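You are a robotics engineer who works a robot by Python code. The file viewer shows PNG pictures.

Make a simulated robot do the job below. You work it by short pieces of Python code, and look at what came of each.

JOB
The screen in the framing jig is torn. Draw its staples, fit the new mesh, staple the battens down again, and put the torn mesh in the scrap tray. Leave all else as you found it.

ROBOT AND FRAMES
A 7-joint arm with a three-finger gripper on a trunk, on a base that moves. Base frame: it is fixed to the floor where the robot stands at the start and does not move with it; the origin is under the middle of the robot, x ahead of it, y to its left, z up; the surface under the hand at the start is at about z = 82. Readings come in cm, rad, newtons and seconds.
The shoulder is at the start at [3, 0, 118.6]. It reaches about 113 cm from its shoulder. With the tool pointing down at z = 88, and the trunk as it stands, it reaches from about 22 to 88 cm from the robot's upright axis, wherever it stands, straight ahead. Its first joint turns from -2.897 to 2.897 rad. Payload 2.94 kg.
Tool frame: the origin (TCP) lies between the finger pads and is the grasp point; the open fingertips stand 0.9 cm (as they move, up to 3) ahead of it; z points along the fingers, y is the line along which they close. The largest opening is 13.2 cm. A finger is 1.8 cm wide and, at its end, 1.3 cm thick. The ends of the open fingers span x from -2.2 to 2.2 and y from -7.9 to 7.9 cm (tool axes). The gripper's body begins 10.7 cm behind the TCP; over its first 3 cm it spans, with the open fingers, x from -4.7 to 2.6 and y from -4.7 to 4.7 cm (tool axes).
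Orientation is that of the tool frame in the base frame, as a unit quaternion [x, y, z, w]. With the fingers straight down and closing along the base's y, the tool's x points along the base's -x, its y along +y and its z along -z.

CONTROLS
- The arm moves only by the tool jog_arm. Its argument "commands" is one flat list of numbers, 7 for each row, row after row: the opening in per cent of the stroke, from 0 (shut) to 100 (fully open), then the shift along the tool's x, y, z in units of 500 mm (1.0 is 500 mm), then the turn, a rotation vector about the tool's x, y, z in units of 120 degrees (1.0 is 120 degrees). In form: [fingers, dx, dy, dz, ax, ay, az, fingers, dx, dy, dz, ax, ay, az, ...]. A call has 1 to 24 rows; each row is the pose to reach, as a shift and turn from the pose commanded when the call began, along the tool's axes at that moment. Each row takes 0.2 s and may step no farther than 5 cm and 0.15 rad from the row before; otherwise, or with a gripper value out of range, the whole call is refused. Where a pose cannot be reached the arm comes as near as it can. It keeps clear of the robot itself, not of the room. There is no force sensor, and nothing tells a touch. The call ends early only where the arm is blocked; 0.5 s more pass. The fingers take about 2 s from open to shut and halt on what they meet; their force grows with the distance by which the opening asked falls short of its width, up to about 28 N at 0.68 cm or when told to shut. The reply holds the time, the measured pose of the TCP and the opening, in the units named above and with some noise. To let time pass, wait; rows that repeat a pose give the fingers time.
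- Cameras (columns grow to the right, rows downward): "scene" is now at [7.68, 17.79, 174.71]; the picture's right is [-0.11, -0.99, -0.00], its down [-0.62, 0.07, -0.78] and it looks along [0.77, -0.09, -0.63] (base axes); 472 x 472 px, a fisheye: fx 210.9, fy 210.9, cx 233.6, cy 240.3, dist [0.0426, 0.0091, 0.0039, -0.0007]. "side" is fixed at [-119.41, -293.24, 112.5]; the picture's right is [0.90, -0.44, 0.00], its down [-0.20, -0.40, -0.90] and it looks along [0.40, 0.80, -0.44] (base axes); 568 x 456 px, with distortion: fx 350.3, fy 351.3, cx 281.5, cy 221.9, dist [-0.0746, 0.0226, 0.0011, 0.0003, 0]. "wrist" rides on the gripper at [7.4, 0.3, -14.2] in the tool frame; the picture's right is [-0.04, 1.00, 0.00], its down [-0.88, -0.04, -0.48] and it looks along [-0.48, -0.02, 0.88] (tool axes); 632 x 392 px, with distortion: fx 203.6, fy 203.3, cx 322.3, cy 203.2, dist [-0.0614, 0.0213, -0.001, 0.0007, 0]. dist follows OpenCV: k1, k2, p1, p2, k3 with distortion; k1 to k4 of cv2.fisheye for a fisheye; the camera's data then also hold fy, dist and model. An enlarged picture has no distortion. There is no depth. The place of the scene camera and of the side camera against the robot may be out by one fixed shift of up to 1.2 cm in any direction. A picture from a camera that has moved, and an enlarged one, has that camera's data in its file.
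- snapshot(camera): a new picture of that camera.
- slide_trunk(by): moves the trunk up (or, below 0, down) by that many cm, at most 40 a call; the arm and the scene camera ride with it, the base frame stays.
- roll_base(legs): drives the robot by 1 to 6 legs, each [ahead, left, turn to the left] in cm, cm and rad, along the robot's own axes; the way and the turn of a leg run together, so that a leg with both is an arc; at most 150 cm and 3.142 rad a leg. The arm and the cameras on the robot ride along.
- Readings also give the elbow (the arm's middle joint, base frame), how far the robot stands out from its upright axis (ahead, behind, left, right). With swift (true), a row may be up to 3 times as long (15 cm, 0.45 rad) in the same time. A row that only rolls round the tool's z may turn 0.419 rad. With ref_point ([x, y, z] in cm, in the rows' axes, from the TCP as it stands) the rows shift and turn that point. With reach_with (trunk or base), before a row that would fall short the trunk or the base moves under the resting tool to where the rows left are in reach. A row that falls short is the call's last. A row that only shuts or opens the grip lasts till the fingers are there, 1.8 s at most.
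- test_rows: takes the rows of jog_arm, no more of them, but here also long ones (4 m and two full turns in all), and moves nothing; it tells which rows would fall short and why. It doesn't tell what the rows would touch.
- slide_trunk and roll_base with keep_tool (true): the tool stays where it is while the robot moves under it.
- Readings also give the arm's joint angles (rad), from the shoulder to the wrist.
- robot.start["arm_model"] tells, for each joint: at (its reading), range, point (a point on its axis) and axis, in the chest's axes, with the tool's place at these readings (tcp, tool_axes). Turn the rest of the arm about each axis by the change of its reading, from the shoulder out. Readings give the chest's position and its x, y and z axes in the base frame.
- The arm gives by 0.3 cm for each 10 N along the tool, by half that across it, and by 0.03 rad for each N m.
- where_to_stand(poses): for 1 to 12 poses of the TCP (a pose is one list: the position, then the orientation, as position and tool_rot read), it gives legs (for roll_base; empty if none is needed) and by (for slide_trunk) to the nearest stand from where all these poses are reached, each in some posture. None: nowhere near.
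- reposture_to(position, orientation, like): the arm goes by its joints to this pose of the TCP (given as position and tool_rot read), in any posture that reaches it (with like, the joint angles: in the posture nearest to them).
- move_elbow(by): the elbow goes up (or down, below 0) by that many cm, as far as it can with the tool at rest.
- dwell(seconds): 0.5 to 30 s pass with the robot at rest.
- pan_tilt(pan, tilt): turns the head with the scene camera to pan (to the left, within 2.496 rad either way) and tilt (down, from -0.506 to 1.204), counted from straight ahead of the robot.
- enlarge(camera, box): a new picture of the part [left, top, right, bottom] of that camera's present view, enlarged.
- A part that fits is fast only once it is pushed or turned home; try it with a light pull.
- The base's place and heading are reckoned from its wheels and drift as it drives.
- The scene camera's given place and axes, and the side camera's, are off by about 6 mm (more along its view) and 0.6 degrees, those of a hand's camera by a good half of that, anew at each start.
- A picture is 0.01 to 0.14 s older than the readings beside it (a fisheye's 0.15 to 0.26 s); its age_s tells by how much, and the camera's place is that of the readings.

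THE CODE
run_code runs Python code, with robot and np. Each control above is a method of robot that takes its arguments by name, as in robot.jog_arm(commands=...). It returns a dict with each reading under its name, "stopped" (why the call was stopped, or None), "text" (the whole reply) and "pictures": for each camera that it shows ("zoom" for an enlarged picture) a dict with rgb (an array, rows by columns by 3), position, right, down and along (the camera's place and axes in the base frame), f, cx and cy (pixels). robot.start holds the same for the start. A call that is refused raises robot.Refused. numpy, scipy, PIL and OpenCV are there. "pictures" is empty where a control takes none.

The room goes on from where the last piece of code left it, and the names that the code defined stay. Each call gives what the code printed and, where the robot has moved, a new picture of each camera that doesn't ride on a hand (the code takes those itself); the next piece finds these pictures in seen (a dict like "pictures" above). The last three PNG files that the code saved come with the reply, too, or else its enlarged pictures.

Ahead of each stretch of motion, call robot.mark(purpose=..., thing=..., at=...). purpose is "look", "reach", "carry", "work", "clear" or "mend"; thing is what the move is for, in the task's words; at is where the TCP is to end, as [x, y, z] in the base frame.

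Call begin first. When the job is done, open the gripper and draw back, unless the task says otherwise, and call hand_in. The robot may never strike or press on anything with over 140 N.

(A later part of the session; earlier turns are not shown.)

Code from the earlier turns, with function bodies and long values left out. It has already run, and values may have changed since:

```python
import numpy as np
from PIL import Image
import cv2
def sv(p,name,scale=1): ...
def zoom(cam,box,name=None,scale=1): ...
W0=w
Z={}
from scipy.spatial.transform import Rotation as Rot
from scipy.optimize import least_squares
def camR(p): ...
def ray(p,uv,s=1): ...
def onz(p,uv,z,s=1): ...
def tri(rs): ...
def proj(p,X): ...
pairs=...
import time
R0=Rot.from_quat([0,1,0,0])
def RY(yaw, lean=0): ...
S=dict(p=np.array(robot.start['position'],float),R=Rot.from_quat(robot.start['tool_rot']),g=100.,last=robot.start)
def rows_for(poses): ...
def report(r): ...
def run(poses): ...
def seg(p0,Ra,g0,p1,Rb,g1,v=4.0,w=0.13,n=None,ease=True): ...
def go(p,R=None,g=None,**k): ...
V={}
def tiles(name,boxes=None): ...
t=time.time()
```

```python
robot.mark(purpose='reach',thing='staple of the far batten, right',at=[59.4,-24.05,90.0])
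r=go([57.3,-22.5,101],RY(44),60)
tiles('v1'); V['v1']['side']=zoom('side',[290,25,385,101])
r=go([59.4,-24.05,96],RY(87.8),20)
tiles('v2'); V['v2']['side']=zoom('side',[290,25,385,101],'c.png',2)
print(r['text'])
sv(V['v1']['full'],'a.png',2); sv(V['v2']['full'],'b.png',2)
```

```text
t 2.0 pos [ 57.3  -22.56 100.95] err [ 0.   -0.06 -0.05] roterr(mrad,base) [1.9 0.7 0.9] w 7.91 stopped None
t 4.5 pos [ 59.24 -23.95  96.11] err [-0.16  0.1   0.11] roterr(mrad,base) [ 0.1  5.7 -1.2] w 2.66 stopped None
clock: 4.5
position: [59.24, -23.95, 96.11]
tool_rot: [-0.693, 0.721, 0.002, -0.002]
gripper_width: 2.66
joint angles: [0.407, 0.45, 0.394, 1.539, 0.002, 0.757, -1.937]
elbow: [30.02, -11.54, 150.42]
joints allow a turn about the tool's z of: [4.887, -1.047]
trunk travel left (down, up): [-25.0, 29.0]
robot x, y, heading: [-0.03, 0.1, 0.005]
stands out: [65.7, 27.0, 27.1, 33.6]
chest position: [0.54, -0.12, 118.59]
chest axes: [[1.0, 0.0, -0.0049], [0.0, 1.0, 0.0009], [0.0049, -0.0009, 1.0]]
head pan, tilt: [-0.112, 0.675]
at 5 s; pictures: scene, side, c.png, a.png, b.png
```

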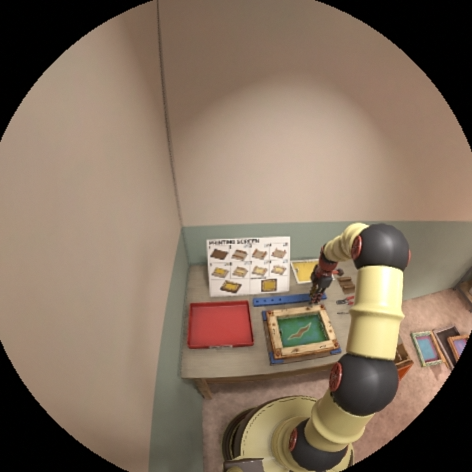

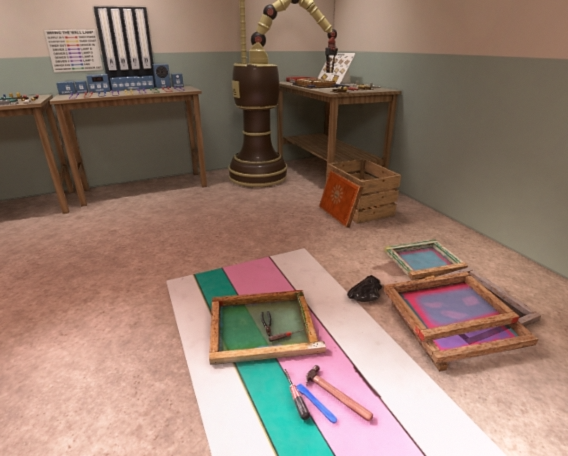

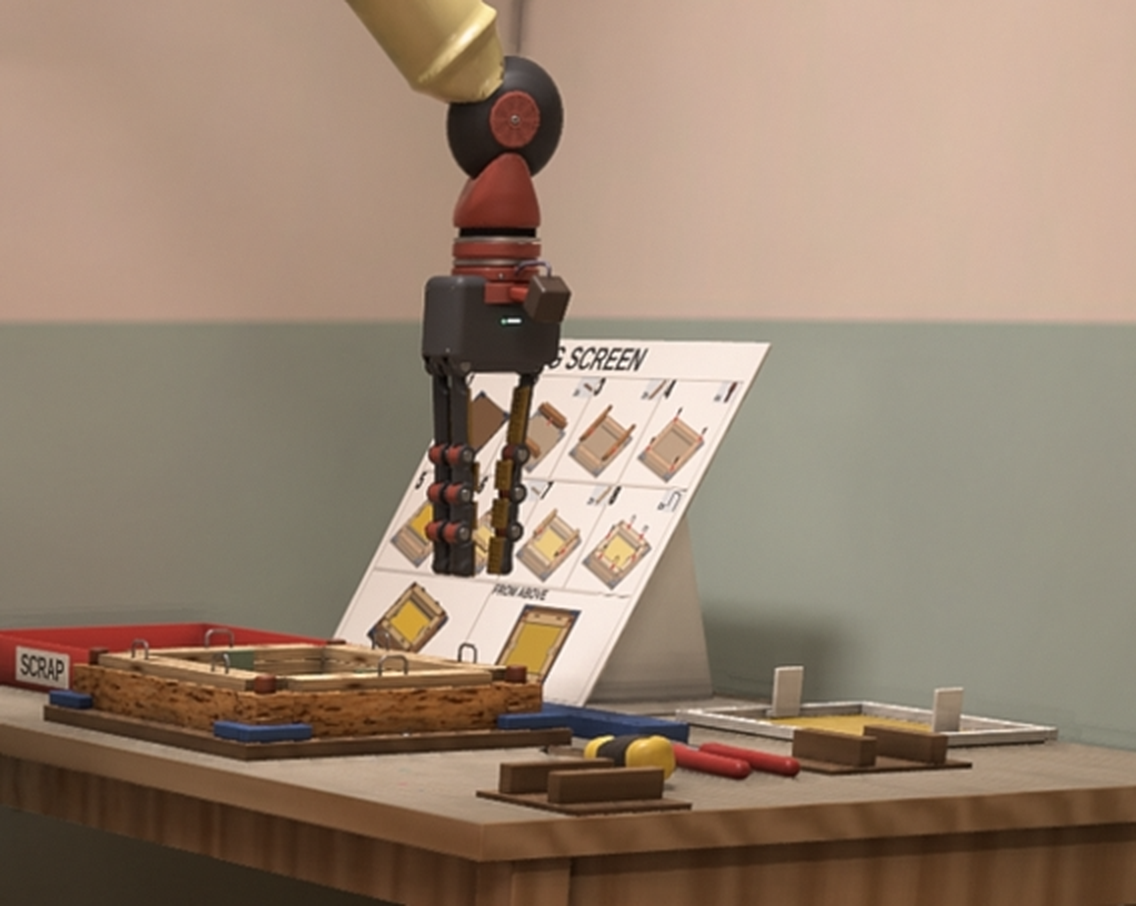

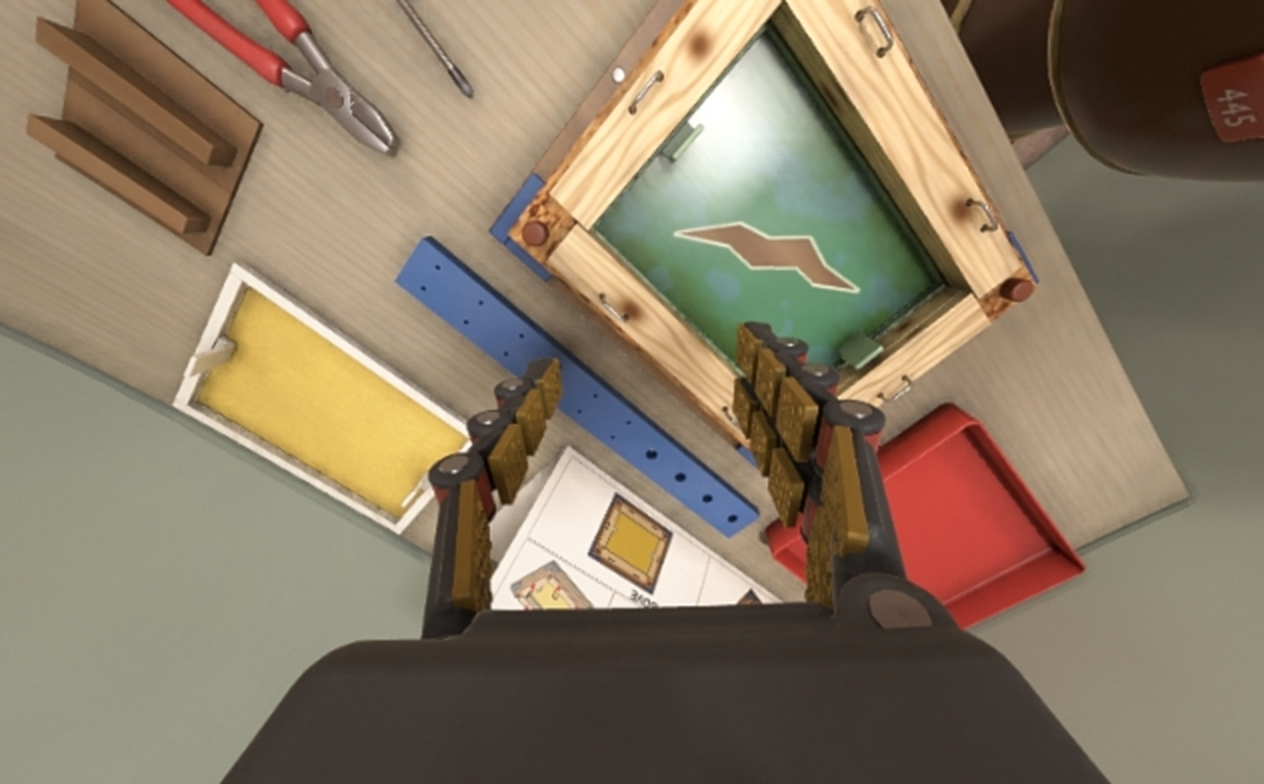

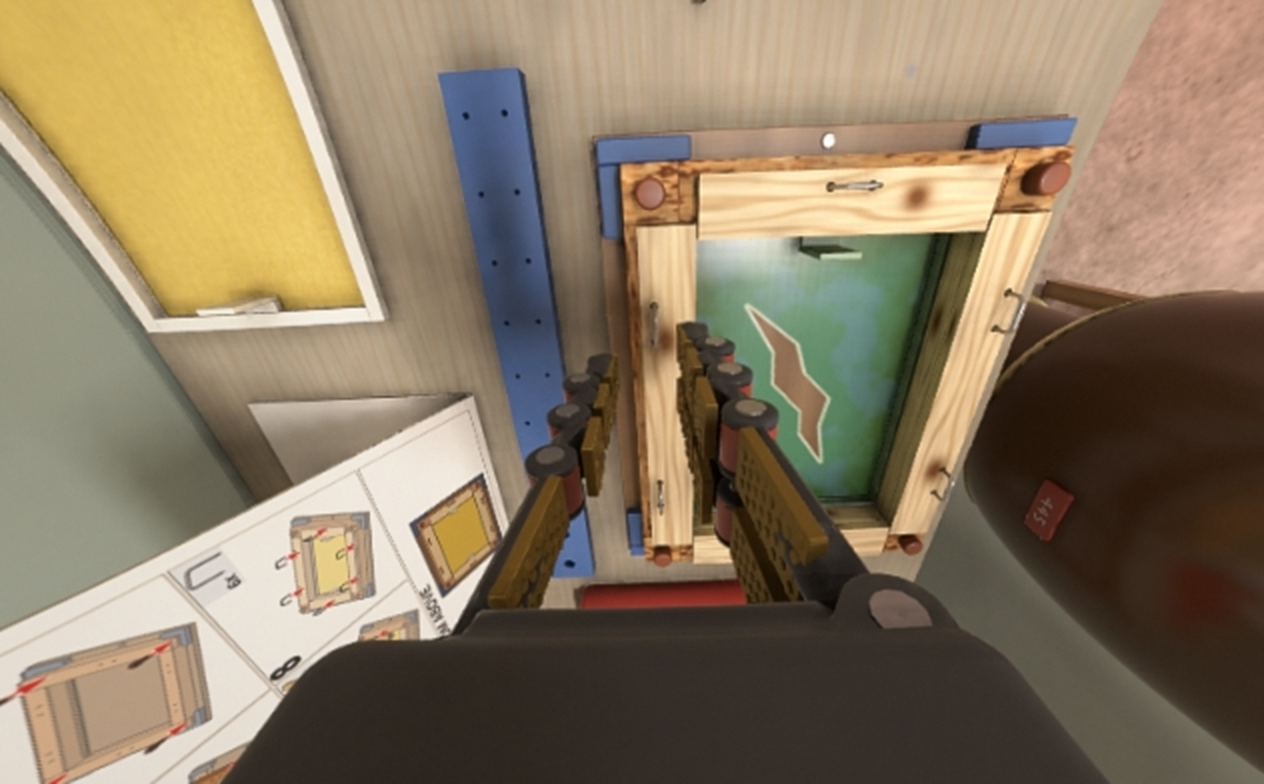

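```python
def sample(v,X,which=None):
    # colour of 3D points X (h,w,3) from the view's tiles, using (possibly corrected) pose v['C'],v['Rc']
    C=v.get('C',v['full']['position']);Rc=v.get('Rc',camR(v['full']))
    c=(X-C)@Rc; x=c[...,0]/c[...,2];y=c[...,1]/c[...,2]
    out=np.zeros(X.shape[:2]+(3,),np.float32);best=np.zeros(X.shape[:2])
    p=v['full'];r2=x*x+y*y;k=p['dist'];rad=1+k[0]*r2+k[1]*r2*r2
    xd=x*rad+2*k[2]*x*y+k[3]*(r2+2*x*x);yd=y*rad+k[2]*(r2+2*y*y)+2*k[3]*x*y
    u=(p['cx']+p['f']*xd).astype(np.float32);w=(p['cy']+p['fy']*yd).astype(np.float32)
    ok=(c[...,2]>0)&(u>0)&(u<631)&(w>0)&(w<391)&(r2<5)
    im=cv2.remap(np.asarray(p['rgb'],np.float32),u,w,cv2.INTER_CUBIC);out[ok]=im[ok];best[ok]=p['f']
    for p in v['t']:
        u=(p['cx']+p['f']*x).astype(np.float32);w=(p['cy']+p['f']*y).astype(np.float32)
        H,Wd=p['rgb'].shape[:2]
        ok=(c[...,2]>0)&(u>1)&(u<Wd-2)&(w>1)&(w<H-2)&(best<p['f']*0.9)
        if ok.any():
            im=cv2.remap(np.asarray(p['rgb'],np.float32),u,w,cv2.INTER_CUBIC);out[ok]=im[ok];best[ok]=p['f']
    return np.clip(out,0,255),best
def grid(x0,x1,y0,y1,z,res):
    # top view: up = +x, left = +y
    xs=x1-np.arange(int(round((x1-x0)*res))+1)/res; ys=y1-np.arange(int(round((y1-y0)*res))+1)/res
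    X=np.zeros((len(xs),len(ys),3));X[...,0]=xs[:,None];X[...,1]=ys[None,:];X[...,2]=z;return X
def ortho(v,x0,x1,y0,y1,z,res): return sample(v,grid(x0,x1,y0,y1,z,res))[0].astype(np.uint8)
for n,f in zip(('v0','v1','v2'),'abc'):
    Image.fromarray(ortho(V[n],32,72,-42,2,86.5,25)).save(f+'.png')
for n in V:
    v=V[n];R=Rot.from_quat(v['quat']);print(n,v['quat'],R.inv().apply(v['full']['position']-v['pos']),'\n',R.inv().as_matrix()@camR(v['full']))
```

```text
v0 [ 0.     1.     0.    -0.001] [  7.299   0.56  -14.315] 
 [[-0.043 -0.879 -0.475]
 [ 0.999 -0.039 -0.019]
 [-0.002 -0.475  0.88 ]]
v1 [-0.375  0.927  0.001  0.   ] [  7.211   0.529 -14.454] 
 [[-0.044 -0.878 -0.476]
 [ 0.999 -0.04  -0.02 ]
 [-0.002 -0.476  0.879]]
v2 [-0.693  0.721  0.002 -0.002] [  7.378   0.339 -14.307] 
 [[-0.044 -0.878 -0.477]
 [ 0.999 -0.038 -0.022]
 [ 0.001 -0.477  0.879]]
at 5 s; pictures: a.png, b.png, c.png
```

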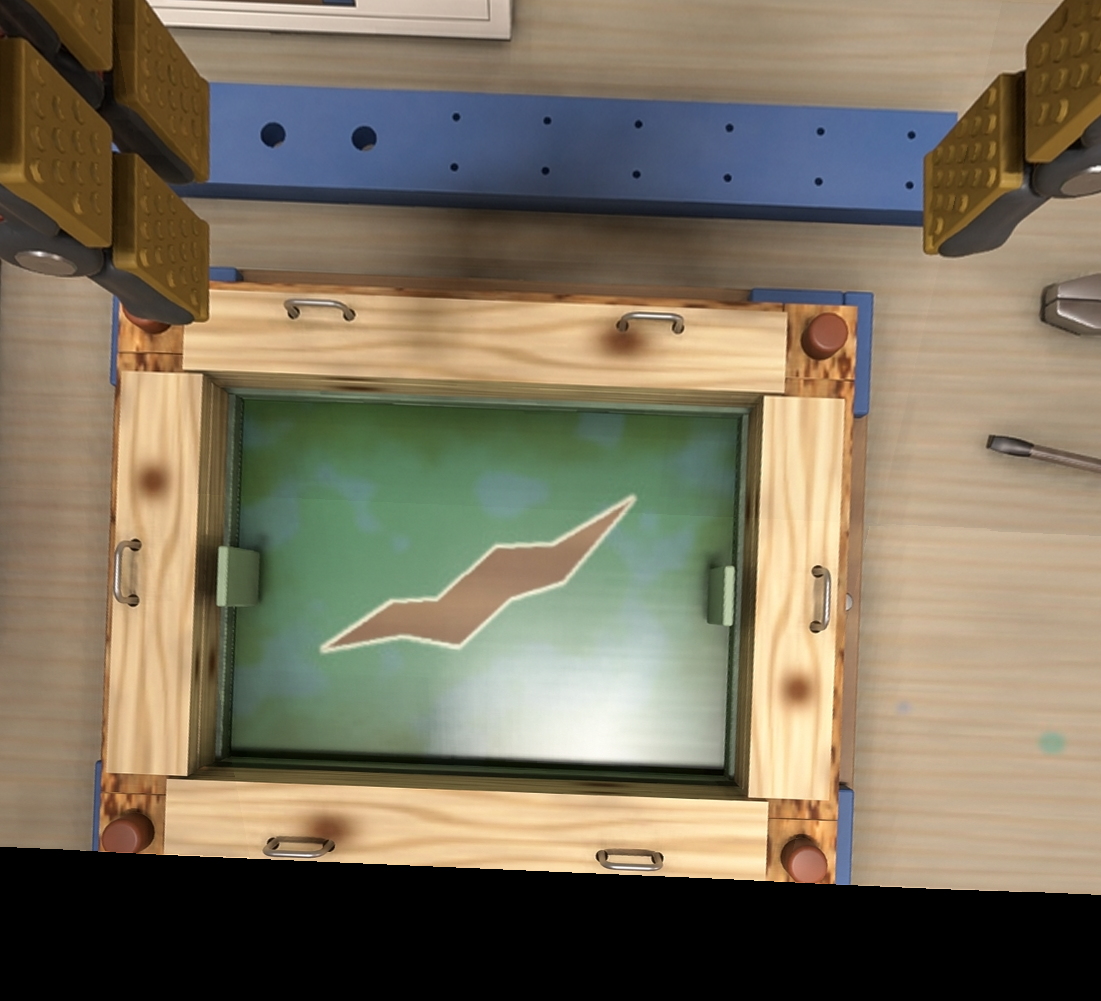

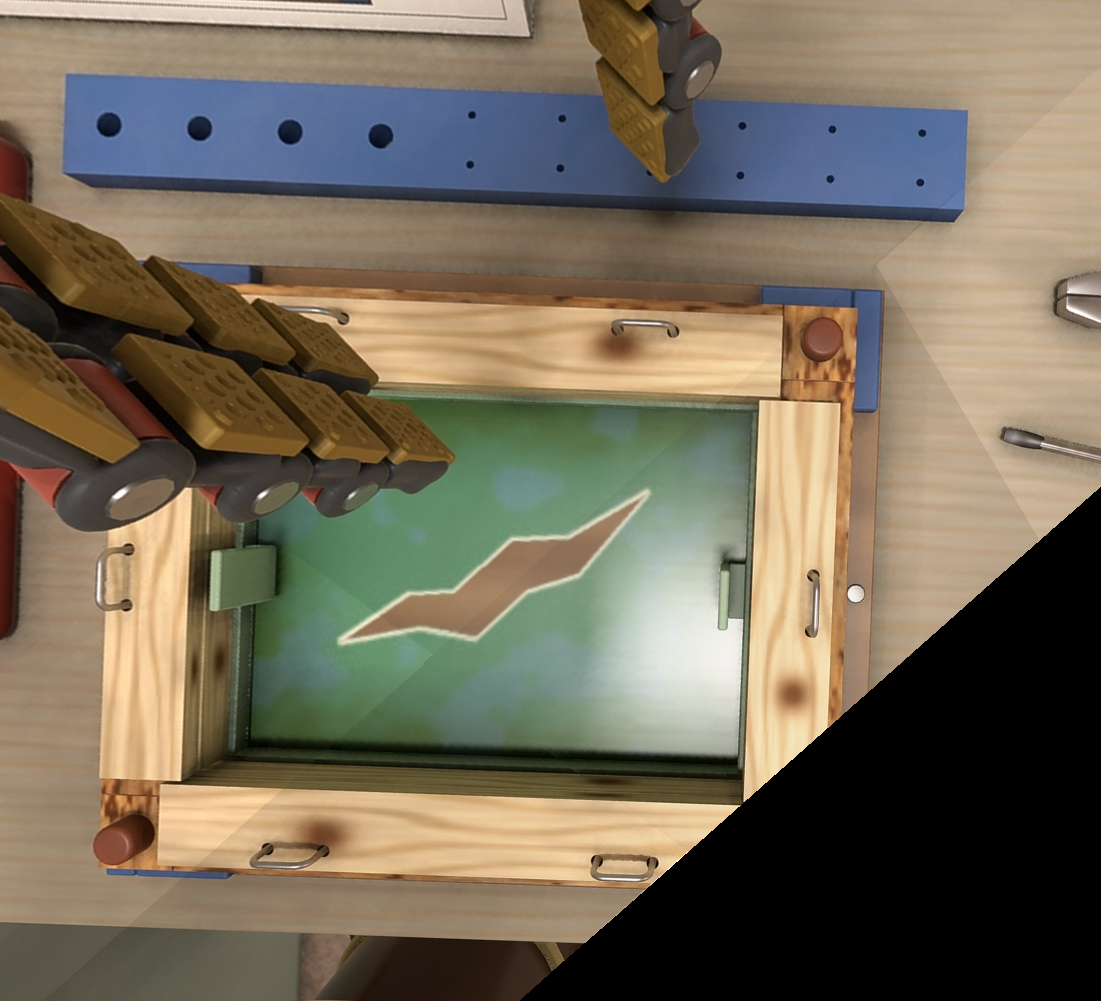

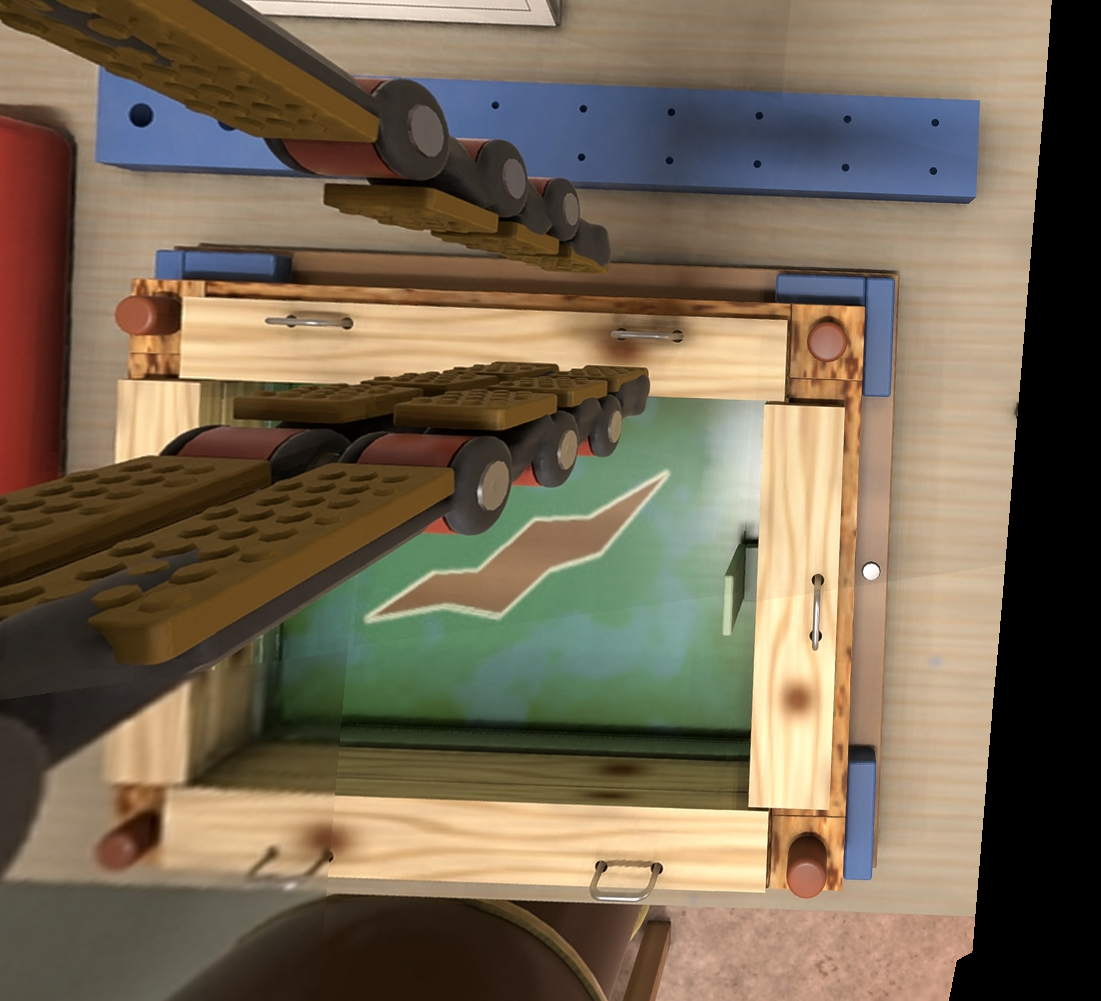

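```python
def vpose(v): return v.get('C',v['full']['position']),v.get('Rc',camR(v['full']))
def o2X(v,u,w,z,z0=86.5,x1=72,y1=2,res=25):
    C,_=vpose(v);P=np.array([x1-w/res,y1-u/res,z0]);return C+(P-C)*(z-C[2])/(z0-C[2])
def gray(im): return im.astype(np.float32)@np.array([.3,.55,.15],np.float32)
def patch(v,X,h,res=40):
    im,b=sample(v,grid(X[0]-h,X[0]+h,X[1]-h,X[1]+h,X[2],res));return gray(im),b.min()
def nxy(v,X):
    C,Rc=vpose(v);c=(np.asarray(X)-C)@Rc;return c[...,:2]/c[...,2:]
def subpeak(m):
    j,i=np.unravel_index(np.argmax(m),m.shape)
    if not(0<j<m.shape[0]-1 and 0<i<m.shape[1]-1): return None
    A=[];b=[]
    for dj in(-1,0,1):
        for di in(-1,0,1): A.append([di*di,dj*dj,di*dj,di,dj,1]);b.append(m[j+dj,i+di])
    a=np.linalg.lstsq(np.array(A,float),np.array(b),rcond=None)[0]
    try: d=np.linalg.solve([[2*a[0],a[2]],[a[2],2*a[1]]],-a[3:5])
    except: return None
    if np.abs(d).max()>1.5: return None
    return i+d[0],j+d[1],m[j,i]
def disk(h,r,res=40):
    n=int(round(2*h*res))+1;g=(np.arange(n)-(n-1)/2)/res
    return cv2.GaussianBlur(np.clip((np.hypot(g[:,None],g[None])-r)*res+.5,0,1).astype(np.float32),(0,0),1.0)
def match(v,L,sr=0.5,res=40):
    X=L['X'];h=L['h']
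    if 'r' in L: T=disk(h,L['r'],res)
    else:
        vr=V[L['ref']];C,Rc=vpose(vr);d=Rc@np.r_[L['obs'][L['ref']],1];Xr=C+d*(X[2]-C[2])/d[2]
        T,_=patch(vr,Xr,h,res)
    P,b=patch(v,X,h+sr,res)
    if b==0: return None
    if 'r' not in L: T=cv2.GaussianBlur(T,(0,0),1.2);P=cv2.GaussianBlur(P,(0,0),1.2)
    m=cv2.matchTemplate(P,T,cv2.TM_CCOEFF_NORMED);s=subpeak(m)
    if s is None: return None
    c=(m.shape[0]-1)/2
    Xm=X+np.array([-(s[1]-c)/res,-(s[0]-c)/res,0])
    return nxy(v,Xm),s[2],b,Xm
LM={}
def addlm(name,ref,X,h=0.5,r=None):
    L=dict(X=np.array(X,float),h=h,ref=ref,obs={},f={})
    if r: L['r']=r
    else: L['obs'][ref]=nxy(V[ref],X);L['f'][ref]=600
    LM[name]=L
v0=V['v0']
for i,(u,w) in enumerate([(456,117),(547,121),(638,124),(729,128),(820,131),(911,135)]): addlm(f'rf{i}','v0',o2X(v0,u,w,83.4),0.4,0.17)
for i,(u,w) in enumerate([(454,167),(545,171),(636,174),(727,178),(818,182),(909,185)]): addlm(f'rn{i}','v0',o2X(v0,u,w,83.4),0.4,0.17)
for i,(u,w) in enumerate([(322,650),(391,601),(438,599),(496,547),(555,543),(635,496),(566,581),(510,599),(459,647),(402,635)]): addlm(f'tear{i}','v0',o2X(v0,u,w,83.2),0.6)
for k,(u,w) in dict(knotL=(152,481),knotR=(797,690),Rfi=(763,396),Rfo=(843,398),Rni=(749,797),Rno=(829,799),FRi=(785,392),FRo=(786,312),NRi=(767,801),NLi=(167,779),Lni=(188,775),Lno=(107,774),Lfi=(203,374),Lfo=(121,372),FLi=(183,369)).items(): addlm(k,'v0',o2X(v0,u,w,86.5),0.8 if 'knot' in k else 0.25)
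for k,(u,w) in dict(frFR=(825,378),frNR=(803,820),frNL=(135,793),frFL=(150,354)).items(): addlm(k,'v0',o2X(v0,u,w,85.8),0.4)
for k,(u,w) in dict(spot1=(903,707),spot2=(1051,743)).items(): addlm(k,'v0',o2X(v0,u,w,82),0.8)
def matchall(names,sr=0.5,thr=0.85,only=None):
    for n in names:
        for k,L in LM.items():
            if only is not None and k not in only: continue
            if L.get('dead') : continue
            if n==L['ref'] and 'r' not in L: continue
            L['obs'].pop(n,None)
            m=match(V[n],L,sr)
            if m and m[1]>thr: L['obs'][n]=m[0];L['f'][n]=m[2]
matchall(['v0','v1','v2'],0.6)
for k,L in LM.items():
    rs=[(vpose(V[n])[0],(lambda d:d/np.linalg.norm(d))(vpose(V[n])[1]@np.r_[o,1])) for n,o in L['obs'].items()]
    if len(rs)>1:
        x,e=tri(rs);print(k,list(L['obs']),x,np.round(e,3))
    else: print(k,list(L['obs']))
```

```text
rf0 ['v0', 'v1', 'v2'] [ 69.146 -15.829  83.271] [0.088 0.114 0.147]
rf1 ['v0', 'v1', 'v2'] [ 68.993 -19.83   83.26 ] [0.086 0.112 0.147]
rf2 ['v0', 'v2'] [ 68.836 -23.889  83.241] [0.108 0.108]
rf3 ['v0', 'v1', 'v2'] [ 68.655 -27.832  83.303] [0.084 0.108 0.151]
rf4 ['v0', 'v1', 'v2'] [ 68.478 -31.826  83.344] [0.083 0.106 0.156]
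rf5 ['v0', 'v1', 'v2'] [ 68.275 -35.783  83.437] [0.082 0.099 0.153]
rn0 ['v0', 'v1'] [ 66.699 -15.832  83.873] [0.023 0.023]
rn1 ['v0', 'v1', 'v2'] [ 66.778 -19.752  83.284] [0.089 0.112 0.15 ]
rn2 ['v0', 'v2'] [ 66.63  -23.804  83.254] [0.108 0.108]
rn3 ['v0', 'v1', 'v2'] [ 66.451 -27.746  83.324] [0.084 0.109 0.15 ]
rn4 ['v0', 'v1', 'v2'] [ 66.277 -31.736  83.359] [0.083 0.109 0.154]
rn5 ['v0', 'v1', 'v2'] [ 66.08  -35.693  83.458] [0.076 0.101 0.15 ]
tear0 ['v0', 'v1', 'v2'] [45.731 -9.991 83.299] [0.094 0.116 0.165]
tear1 ['v0', 'v1', 'v2'] [ 47.884 -13.02   83.302] [0.092 0.111 0.159]
tear2 ['v0', 'v1', 'v2'] [ 47.971 -15.082  83.291] [0.093 0.113 0.163]
tear3 ['v0', 'v1', 'v2'] [ 50.257 -17.625  83.28 ] [0.09  0.114 0.161]
tear4 ['v0', 'v1', 'v2'] [ 50.439 -20.219  83.282] [0.085 0.102 0.15 ]
tear5 ['v0', 'v1', 'v2'] [ 52.49  -23.735  83.288] [0.097 0.106 0.155]
tear6 ['v0', 'v1', 'v2'] [ 48.77  -20.698  83.203] [0.086 0.113 0.151]
tear7 ['v0', 'v1', 'v2'] [ 47.979 -18.229  83.185] [0.084 0.118 0.154]
tear8 ['v0', 'v1'] [ 45.961 -16.032  83.697] [0.015 0.015]
tear9 ['v0', 'v1', 'v2'] [ 46.387 -13.484  83.199] [0.094 0.118 0.166]
knotL ['v0']
knotR ['v0', 'v2'] [ 44.39  -29.83   86.976] [0.101 0.101]
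Rfi ['v0', 'v1'] [ 55.879 -28.288  87.491] [0.033 0.033]
Rfo ['v0', 'v2'] [ 55.893 -31.646  86.968] [0.11 0.11]
Rni ['v0', 'v2'] [ 40.159 -27.946  86.94 ] [0.103 0.103]
Rno ['v0']
FRi ['v0', 'v1', 'v2'] [ 56.105 -29.292  86.985] [0.092 0.113 0.154]
FRo ['v0']
NRi ['v0', 'v2'] [ 40.003 -28.656  86.941] [0.101 0.101]
NLi ['v0', 'v1'] [40.998 -5.119 87.401] [0.034 0.034]
Lni ['v0', 'v1', 'v2'] [40.991 -5.704 86.894] [0.088 0.114 0.134]
Lno ['v0']
Lfi ['v0', 'v2'] [56.819 -6.371 86.928] [0.11 0.11]
Lfo ['v0', 'v2'] [56.782 -3.27  87.079] [0.19 0.19]
FLi ['v0', 'v2'] [57.011 -5.59  86.95 ] [0.108 0.108]
frFR ['v0', 'v1', 'v2'] [ 56.903 -31.162  86.1  ] [0.091 0.108 0.153]
frNR ['v0']
frNL ['v0', 'v1'] [40.256 -3.422 86.522] [0.029 0.029]
frFL ['v0', 'v2'] [57.87  -3.85  86.058] [0.111 0.111]
spot1 ['v0', 'v2'] [ 43.112 -36.111  81.952] [0.084 0.084]
spot2 ['v0']
at 5 s; pictures: none, as the robot has not moved
```

```python
from scipy.sparse import lil_matrix
CAL=dict(m=np.zeros(6))
def applym(v,m,d=np.zeros(6)):
    C0=np.array(v['full']['position'],float);R0_=Rot.from_matrix(camR(v['full'])).as_matrix()
    C=C0+R0_@m[:3]+d[:3];Rc=Rot.from_rotvec(d[3:]).as_matrix()@R0_@Rot.from_rotvec(m[3:]).as_matrix()
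    return C,Rc
def BA(names,sp=0.05,sr=0.001,verbose=True,minobs=2):
    ks=[k for k,L in LM.items() if sum(n in names for n in L['obs'])>=minobs]
    ob=[(i,names.index(n),o,LM[k]['f'][n]) for i,k in enumerate(ks) for n,o in LM[k]['obs'].items() if n in names]
    I=np.array([o[0] for o in ob]);J=np.array([o[1] for o in ob]);O=np.array([o[2] for o in ob]);F=np.minimum(np.array([o[3] for o in ob]),800)
    nv=len(names)
    def f(x):
        m=x[:6];D=x[6:6+6*nv].reshape(-1,6);X=x[6+6*nv:].reshape(-1,3)
        P=[applym(V[n],m,D[j]) for j,n in enumerate(names)]
        C=np.array([p[0] for p in P]);Rc=np.array([p[1] for p in P])
        c=np.einsum('ni,nij->nj',X[I]-C[J],Rc[J]);e=(c[:,:2]/c[:,2:]-O)*F[:,None]/0.3
        e=e*np.sqrt(np.log1p((e*e).sum(1)/4)*4/((e*e).sum(1)+1e-12))[:,None]
        return np.r_[e.ravel(),m[:3]/0.3,m[3:]/0.006,(D[:,:3]/sp).ravel(),(D[:,3:]/sr).ravel()]
    x0=np.r_[CAL['m'],np.concatenate([V[n].get('d',np.zeros(6)) for n in names]),np.concatenate([LM[k]['X'] for k in ks])]
    Sp=lil_matrix((2*len(ob)+6+6*nv,len(x0)))
    for a,(i,j) in enumerate(zip(I,J)):
        Sp[2*a:2*a+2,:6]=1;Sp[2*a:2*a+2,6+6*j:12+6*j]=1;Sp[2*a:2*a+2,6+6*nv+3*i:9+6*nv+3*i]=1
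    Sp[2*len(ob):,:6+6*nv]=1
    s=least_squares(f,x0,x_scale='jac',max_nfev=60)
    x=s.x;CAL['m']=x[:6]
    cov=np.linalg.pinv(s.jac.T@s.jac)
    for j,n in enumerate(names):
        V[n]['d']=x[6+6*j:12+6*j];V[n]['C'],V[n]['Rc']=applym(V[n],x[:6],V[n]['d'])
        if verbose: print(n,'d',V[n]['d'][:3],V[n]['d'][3:]*1000,'nobs',(J==j).sum(),'rms px',np.sqrt(np.mean(s.fun[:2*len(ob)].reshape(-1,2)[J==j]**2))*.3)
    for i,k in enumerate(ks): LM[k]['X']=x[6+6*nv+3*i:9+6*nv+3*i]
    print('mount',x[:3],x[3:6]*1000,'sd',np.sqrt(np.diag(cov)[:3]),np.sqrt(np.diag(cov)[3:6])*1000)
    return s
for k,L in LM.items():
    if len(L['obs'])>1: L['X']=tri([(vpose(V[n])[0],(lambda d:d/np.linalg.norm(d))(vpose(V[n])[1]@np.r_[o,1])) for n,o in L['obs'].items()])[0]
names=['v0','v1','v2']
BA(names);matchall(names,0.3);BA(names)
for k,L in LM.items(): print(k,len(L['obs']),L['X'])
for n in names:
    v=V[n];R=Rot.from_quat(v['quat']);print(n,'cam in meas tool',R.inv().apply(v['C']-v['pos']),'in cmd tool',v['cmdR'].inv().apply(v['C']-v['cmd']),Rot.from_matrix(R.inv().as_matrix()@v['Rc']).as_rotvec(),Rot.from_matrix(v['cmdR'].inv().as_matrix()@v['Rc']).as_rotvec())
V['v2']['t'].append(zoom('wrist',[272,135,378,201],'a.png',2))
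```

```text
v0 d [0.002 0.023 0.016] [ 0.415 -0.435  0.314] nobs 37 rms px 0.13875931607009043
v1 d [ 0.008 -0.048 -0.028] [-0.976  0.424 -0.029] nobs 26 rms px 0.0800190203492087
v2 d [-0.01   0.024  0.011] [ 0.523 -0.008 -0.293] nobs 32 rms px 0.07343537939070696
mount [-0.198 -0.034 -0.021] [0.902 0.479 0.533] sd [0.084 0.169 0.268] [1.472 2.989 5.18 ]
v0 d [0.001 0.026 0.015] [ 0.356 -0.466  0.322] nobs 37 rms px 0.1380194867478565
v1 d [ 0.011 -0.052 -0.025] [-0.877  0.519  0.03 ] nobs 27 rms px 0.08237914969247984
v2 d [-0.013  0.026  0.01 ] [ 0.487 -0.077 -0.359] nobs 32 rms px 0.07890952509952297
mount [-0.205 -0.033 -0.021] [0.995 0.709 0.62 ] sd [0.084 0.169 0.268] [1.47  2.981 5.18 ]
rf0 3 [ 69.256 -15.95   83.151]
rf1 3 [ 69.095 -19.965  83.153]
rf2 2 [ 68.928 -23.979  83.164]
rf3 3 [ 68.765 -27.986  83.172]
rf4 3 [ 68.612 -32.002  83.156]
rf5 3 [ 68.453 -36.007  83.151]
rn0 2 [ 67.048 -15.862  83.151]
rn1 3 [ 66.883 -19.881  83.159]
rn2 2 [ 66.727 -23.889  83.155]
rn3 3 [ 66.565 -27.899  83.167]
rn4 3 [ 66.414 -31.915  83.14 ]
rn5 3 [ 66.25  -35.921  83.151]
tear0 3 [ 45.745 -10.026  83.091]
tear1 3 [ 47.912 -13.078  83.102]
tear2 3 [ 47.999 -15.155  83.093]
tear3 3 [ 50.298 -17.715  83.087]
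tear4 3 [ 50.479 -20.323  83.087]
tear5 3 [ 52.541 -23.859  83.088]
tear6 3 [ 48.799 -20.803  83.003]
tear7 3 [ 48.005 -18.319  82.988]
tear8 2 [ 45.879 -16.064  82.995]
tear9 3 [ 46.405 -13.544  83.001]
knotL 1 [52.76 -4.08 86.5 ]
knotR 3 [ 44.37  -29.924  86.809]
Rfi 2 [ 56.014 -28.58   86.81 ]
Rfo 2 [ 55.956 -31.769  86.747]
Rni 2 [ 40.126 -28.029  86.807]
Rno 1 [ 40.04 -31.16  86.5 ]
FRi 3 [ 56.18  -29.451  86.78 ]
FRo 1 [ 59.52 -29.44  86.5 ]
NRi 2 [ 39.967 -28.743  86.807]
NLi 2 [40.831 -4.95  86.824]
Lni 3 [40.985 -5.764 86.792]
Lno 1 [41.04 -2.28 86.5 ]
Lfi 2 [56.904 -6.361 86.785]
Lfo 2 [56.811 -3.26  86.885]
FLi 2 [57.099 -5.574 86.804]
frFR 3 [ 56.984 -31.338  85.869]
frNR 1 [ 39.017 -30.329  85.8  ]
frNL 2 [40.069 -3.209 85.912]
frFL 2 [57.964 -3.82  85.902]
spot1 2 [ 43.061 -36.262  81.698]
spot2 1 [ 41.525 -42.737  82.   ]
v0 cam in meas tool [  7.345   0.383 -14.332] in cmd tool [  7.317   0.383 -14.347] [-0.384 -0.396  1.579] [-0.382 -0.394  1.579]
v1 cam in meas tool [  7.287   0.281 -14.432] in cmd tool [  7.34    0.204 -14.377] [-0.383 -0.397  1.579] [-0.385 -0.396  1.579]
v2 cam in meas tool [  7.4     0.149 -14.32 ] in cmd tool [  7.305   0.241 -14.431] [-0.383 -0.401  1.579] [-0.387 -0.397  1.582]
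at 5 s; pictures: a.png
```

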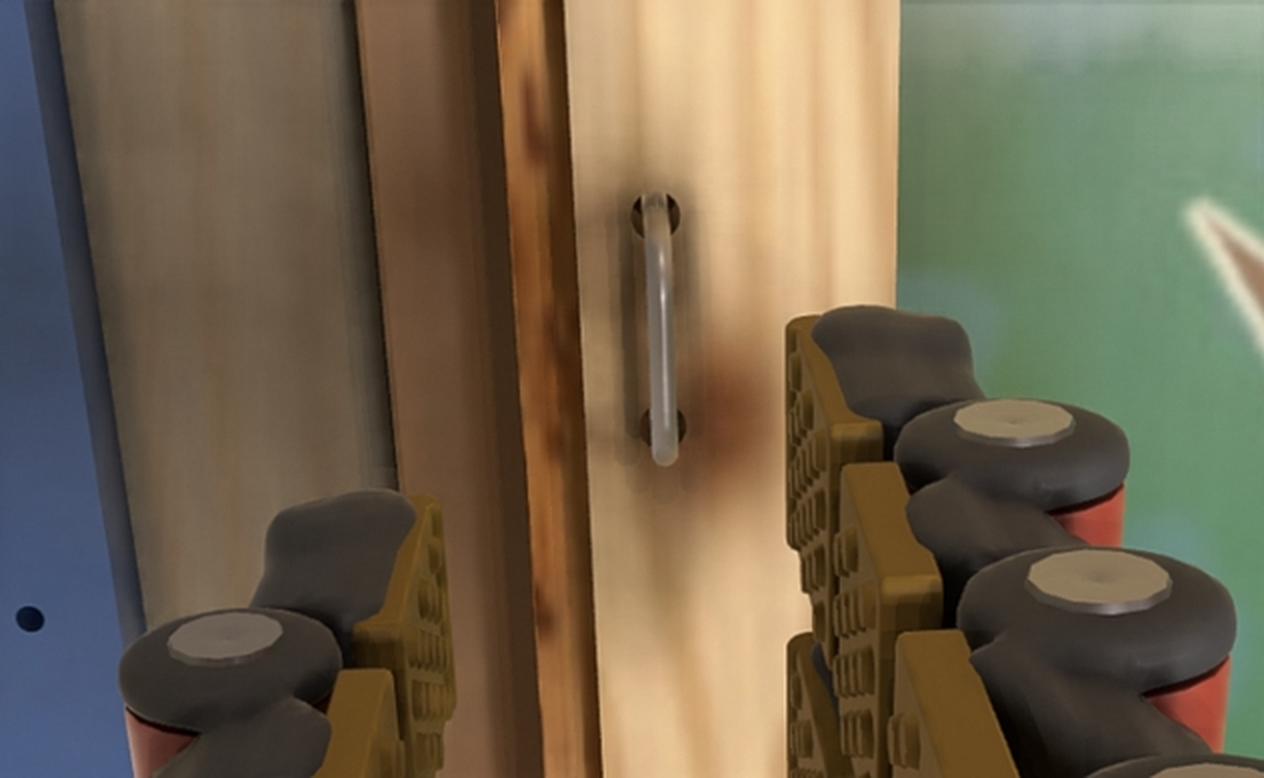

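```python
# scale to rack pitch 4.0 is 0.997: noted. camera in tool:
def mount(names):
    cs=[];Rs=[]
    for n in names:
        v=V[n];R=Rot.from_quat(v['quat']);cs.append(R.inv().apply(v['C']-v['pos']));Rs.append(R.inv().as_matrix()@v['Rc'])
    return np.mean(cs,0),Rot.from_matrix(np.array(Rs)).mean().as_matrix(),np.std(cs,0)
CT,RT,sd=mount(names);print(CT,sd);print(RT)
def toolray(p,uv,s=1):
    u,w=(uv[0]+.5)/s-.5,(uv[1]+.5)/s-.5
    d=RT@np.array([(u-p['cx'])/p['f'],(w-p['cy'])/p['f'],1]);return CT,d
def tool_on(p,uv,ax,val,s=1):
    o,d=toolray(p,uv,s);return o+d*(val-o[ax])/d[ax]
p=V['v2']['t'][-1]
for nm,uv,x in [('f1 tip near',(788,320),2.2),('f1 tip far',(788,545),0.4),('f2 tip near',(790,637),-0.4),('th tip near',(436,497),0.9),('th tip far',(455,712),-0.9)]:
    print(nm,tool_on(p,uv,0,x,2),tool_on(p,uv,2,2.9,2))
# side camera
ps=V['v2']['side']
for k in ['Rfo','Rno','Lno','NLi','FRi']: print(k,(proj(ps,LM[k]['X'])+.5)*2-.5)
for n in ('v0','v2'):
    v=V[n];R=Rot.from_quat(v['quat'])
    hw=v['w']/2
    for nm,t in [('f1',[2.2,hw,0]),('f2',[-2.2,hw,0]),('th',[.9,-hw,0])]:
        print(n,nm,[((proj(ps,v['pos']+R.apply(np.array(t)+[0,0,z]))+.5)*2-.5)[0] for z in (0.9,3)])
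def crop(p,box,s,name):
    im=Image.fromarray(np.asarray(p['rgb']).astype(np.uint8)).crop(box);im.resize((im.width*s,im.height*s),Image.BICUBIC).save(name)
crop(ps,(180,240,300,360),8,'a.png');crop(Z['side0'],(150,130,270,220),8,'b.png')
```

```text
[  7.344   0.271 -14.361] [0.046 0.095 0.05 ]
[[-0.044 -0.879 -0.475]
 [ 0.999 -0.04  -0.02 ]
 [-0.002 -0.475  0.88 ]]
f1 tip near [2.2   1.429 2.444] [2.06 1.46 2.9 ]
f1 tip far [0.4   1.425 2.563] [0.262 1.448 2.9  ]
f2 tip near [-0.4    1.44   2.625] [-0.525  1.459  2.9  ]
th tip near [ 0.9   -1.237  2.589] [ 0.782 -1.265  2.9  ]
th tip far [-0.9   -1.223  2.554] [-1.069 -1.254  2.9  ]
Rfo [[475.192 723.858]]
Rno [[285.919 735.448]]
Lno [[106.058 704.931]]
NLi [[120.309 703.154]]
FRi [[460.406 720.795]]
v0 f1 [array([325.511, 458.016]), array([324.202, 488.637])]
v0 f2 [array([375.199, 457.427]), array([373.745, 487.87 ])]
v0 th [array([436.424, 462.365]), array([434.712, 494.047])]
v2 f1 [array([460.798, 594.813]), array([458.959, 625.378])]
v2 f2 [array([430.37 , 591.672]), array([428.647, 621.877])]
v2 th [array([482.395, 593.244]), array([480.501, 623.602])]
at 5 s; pictures: a.png, b.png
```

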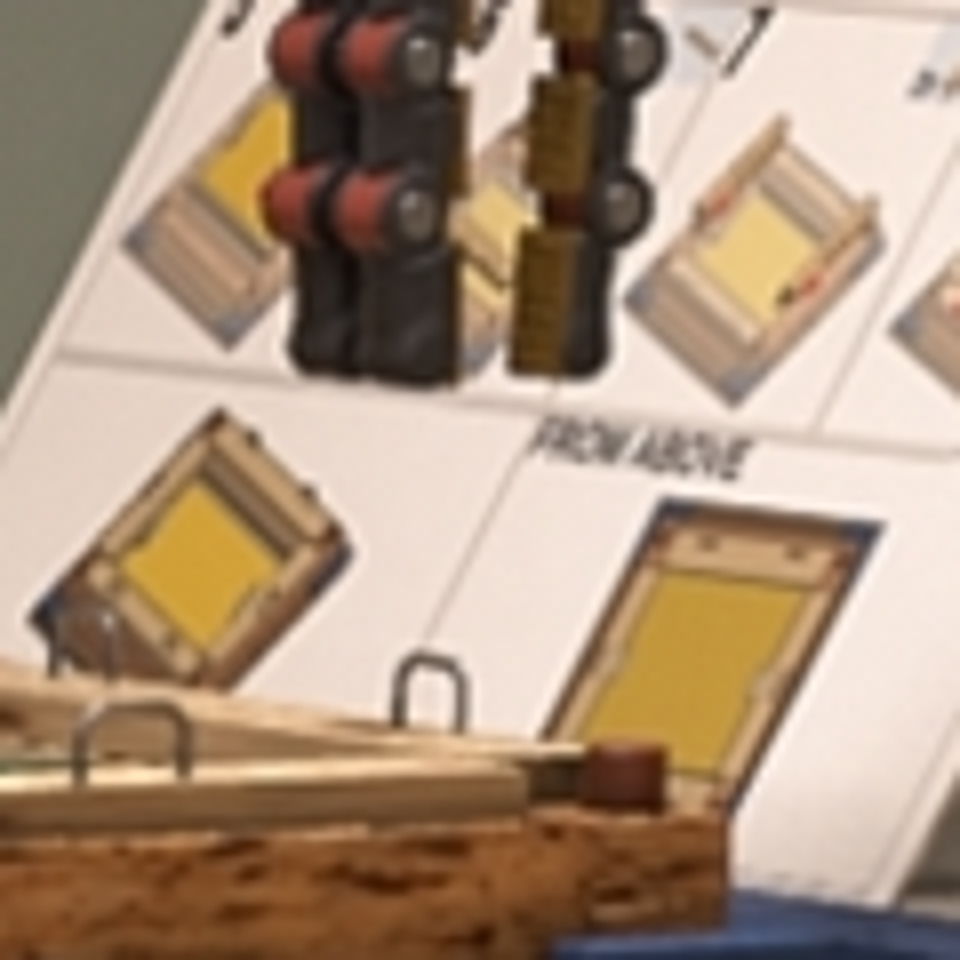

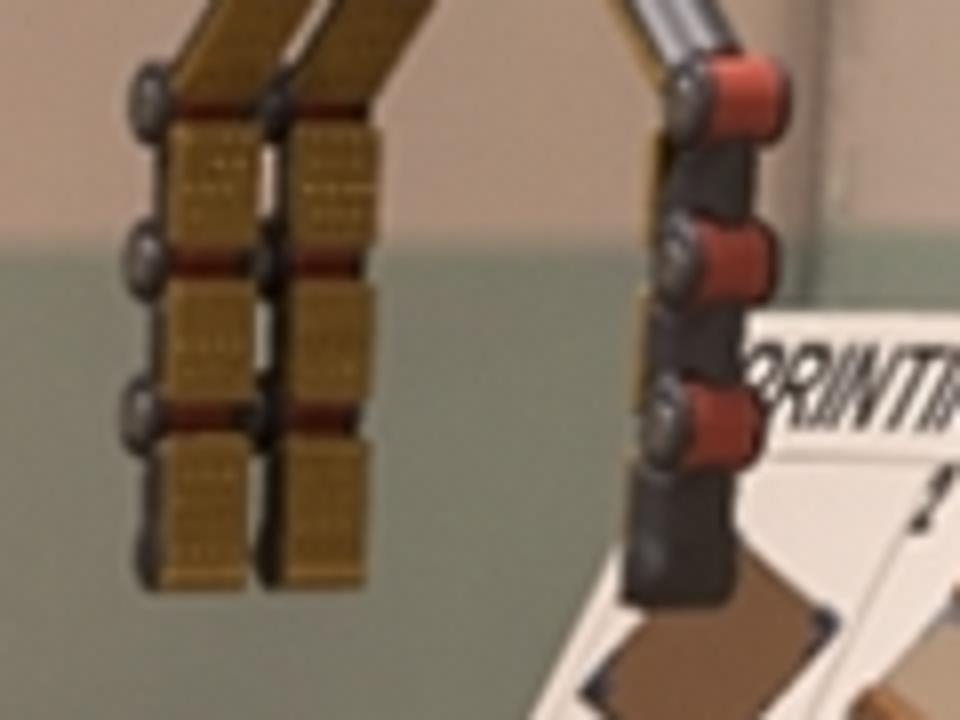

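```python
from PIL import ImageDraw
JY=-2.29
ex=np.array([np.cos(np.radians(JY)),np.sin(np.radians(JY)),0]);ey=np.array([-ex[1],ex[0],0]);ez=np.array([0,0,1.])
JC=np.array([48.5,-17.2,0.])
def J(a,b,z=0): return JC+a*ex+b*ey+z*ez
def toJ(X): d=np.asarray(X)-JC; return np.array([d@ex,d@ey,d[2]])
def jgrid(a,b,z,ha,hb,res):
    A=a+ha-np.arange(int(round(2*ha*res))+1)/res;B=b+hb-np.arange(int(round(2*hb*res))+1)/res
    return JC+A[:,None,None]*ex+B[None,:,None]*ey+z*ez
def jortho(v,a,b,z,ha,hb,res,marks=(),ticks=True):
    im=Image.fromarray(sample(v,jgrid(a,b,z,ha,hb,res))[0].astype(np.uint8));d=ImageDraw.Draw(im)
    for (ma,mb,r) in marks:
        u=(b+hb-mb)*res;w=(a+ha-ma)*res;d.ellipse([u-r*res,w-r*res,u+r*res,w+r*res],outline=(0,255,255))
    return im
def sheet(ims,cols,name):
    w=max(i.width for i in ims);h=max(i.height for i in ims);rows=(len(ims)+cols-1)//cols
    o=Image.new('RGB',(w*cols+4*(cols-1),h*rows+4*(rows-1)),(255,255,255))
    for k,i in enumerate(ims): o.paste(i,((k%cols)*(w+4),(k//cols)*(h+4)))
    o.save(name)
for k in ['Rfi','Rfo','Rni','FRi','NRi','NLi','Lni','Lfi','FLi','rf0','rn0','rf5','rn5']: print(k,toJ(LM[k]['X']))
def addzoom(n,X,half=53,name=None,s=2):
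    v=V[n];u,w=proj(v['full'],X)[0];hh=half*0.62
    u=np.clip(u,half,632-half);w=np.clip(w,hh,392-hh)
    p=zoom('wrist',[int(u-half),int(w-hh),int(u+half),int(w+hh)],name,s);v['t'].insert(0,p);return p
ST=dict(FR=[10.7,-6.6,1],FL=[10.7,6.6,1],NR=[-10.7,-6.6,1],NL=[-10.7,6.6,1],R=[0,-13.9,0],L=[0,13.9,0])
for k in ('R','NR'): addzoom('v2',J(ST[k][0],ST[k][1],87))
def stmarks(k,r=.25):
    a,b,al=ST[k];return [(a,b-1.1,r),(a,b+1.1,r)] if al else [(a-1.1,b,r),(a+1.1,b,r)]
sheet([jortho(V[n],ST[k][0],ST[k][1],86.8,1.0,2.1,100,stmarks(k)) for k in ('FR','FL','NR','NL') for n in names],3,'a.png')
sheet([jortho(V[n],ST[k][0],ST[k][1],86.8,2.1,1.5,100,stmarks(k)) for k in ('R','L') for n in names],3,'b.png')
```

```text
Rfi [  7.962 -11.071  86.81 ]
Rfo [  8.032 -14.259  86.747]
Rni [ -7.935 -11.155  86.807]
FRi [  8.164 -11.934  86.78 ]
NRi [ -8.065 -11.874  86.807]
NLi [-8.153 11.933 86.824]
Lni [-7.966 11.126 86.792]
Lfi [ 7.965 11.167 86.785]
FLi [ 8.128 11.961 86.804]
rf0 [20.69   2.078 83.151]
rn0 [18.48   2.078 83.151]
rf5 [ 20.688 -17.995  83.151]
rn5 [ 18.484 -17.996  83.151]
at 5 s; pictures: a.png, b.png
```

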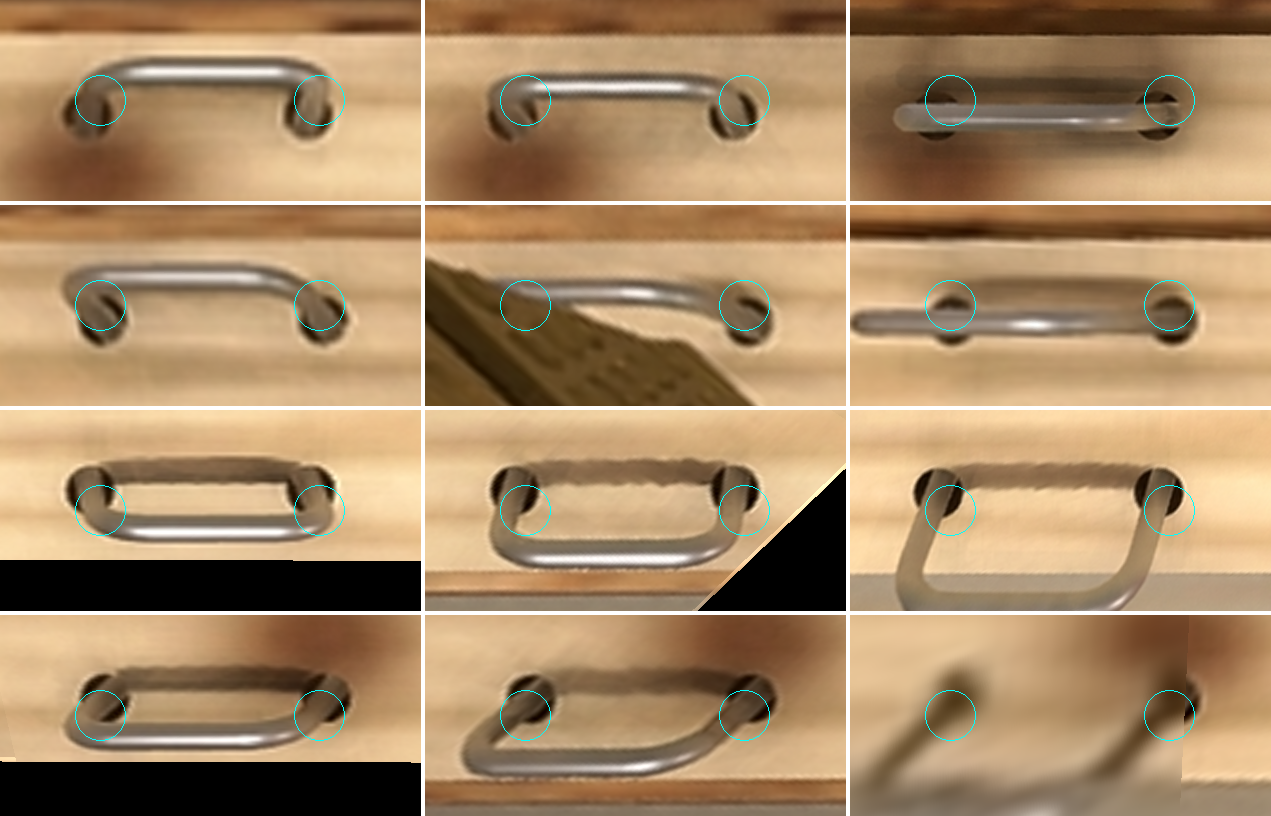

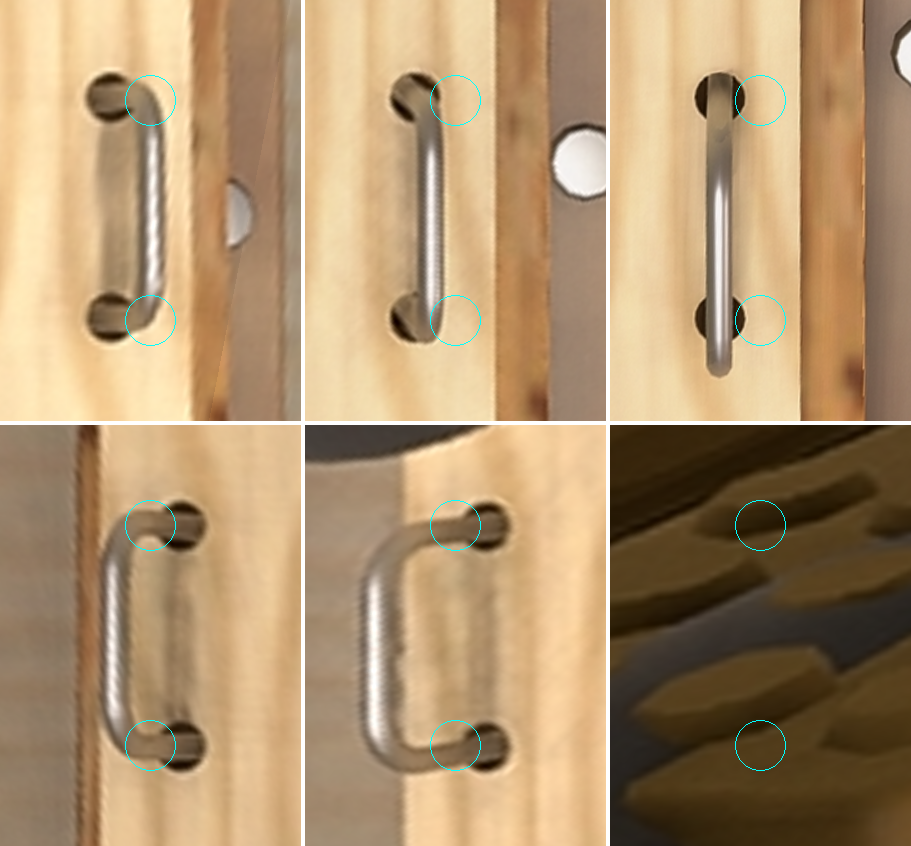

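```python
JC=J(0.015,0.04)
ST=dict(FR=[10.525,-6.525,1],FL=[10.525,6.53,1],NR=[-10.525,-6.525,1],NL=[-10.525,6.51,1],R=[0.01,-13.54,0],L=[-0.01,13.54,0])
ZB=86.8
GT=np.array([-0.2,0.1,0])
Rl=RY(90+JY);Rs=RY(JY)
tgt=J(*ST['FR'][:2],90.5)-Rl.apply(GT);print(tgt)
r=go(tgt,Rl,11,v=2.5)
def newview(n,boxes=None):
    v=tiles(n,boxes);v['d']=np.zeros(6);v['C'],v['Rc']=applym(v,CAL['m']);return v
v=newview('v3');names.append('v3')
v['t'].insert(0,zoom('wrist',[272,140,378,206],'a.png',2))
v['side']=zoom('side',[300,50,380,101]);sv(v['side'],'b.png',2)
matchall(['v3'],0.4);BA(names)
```

```text
[ 58.864 -24.305  90.5  ]
t 5.8 pos [ 58.64 -23.94  90.63] err [-0.224  0.365  0.13 ] roterr(mrad,base) [8.5 2.7 0.4] w 1.48 stopped None
v0 d [0.006 0.021 0.029] [ 0.288 -0.504  0.697] nobs 37 rms px 0.14211888971134462
v1 d [-0.003 -0.046 -0.031] [-0.887  0.577  0.348] nobs 27 rms px 0.10339707879006975
v2 d [-0.043  0.017 -0.013] [0.452 0.392 0.014] nobs 32 rms px 0.0706987595789614
v3 d [0.04  0.009 0.015] [ 0.035 -0.436 -1.072] nobs 30 rms px 0.10922901428408768
mount [-0.227 -0.086 -0.046] [1.424 0.351 0.652] sd [0.079 0.157 0.266] [1.197 2.938 5.161]
at 6 s; pictures: scene, side, a.png, b.png
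```

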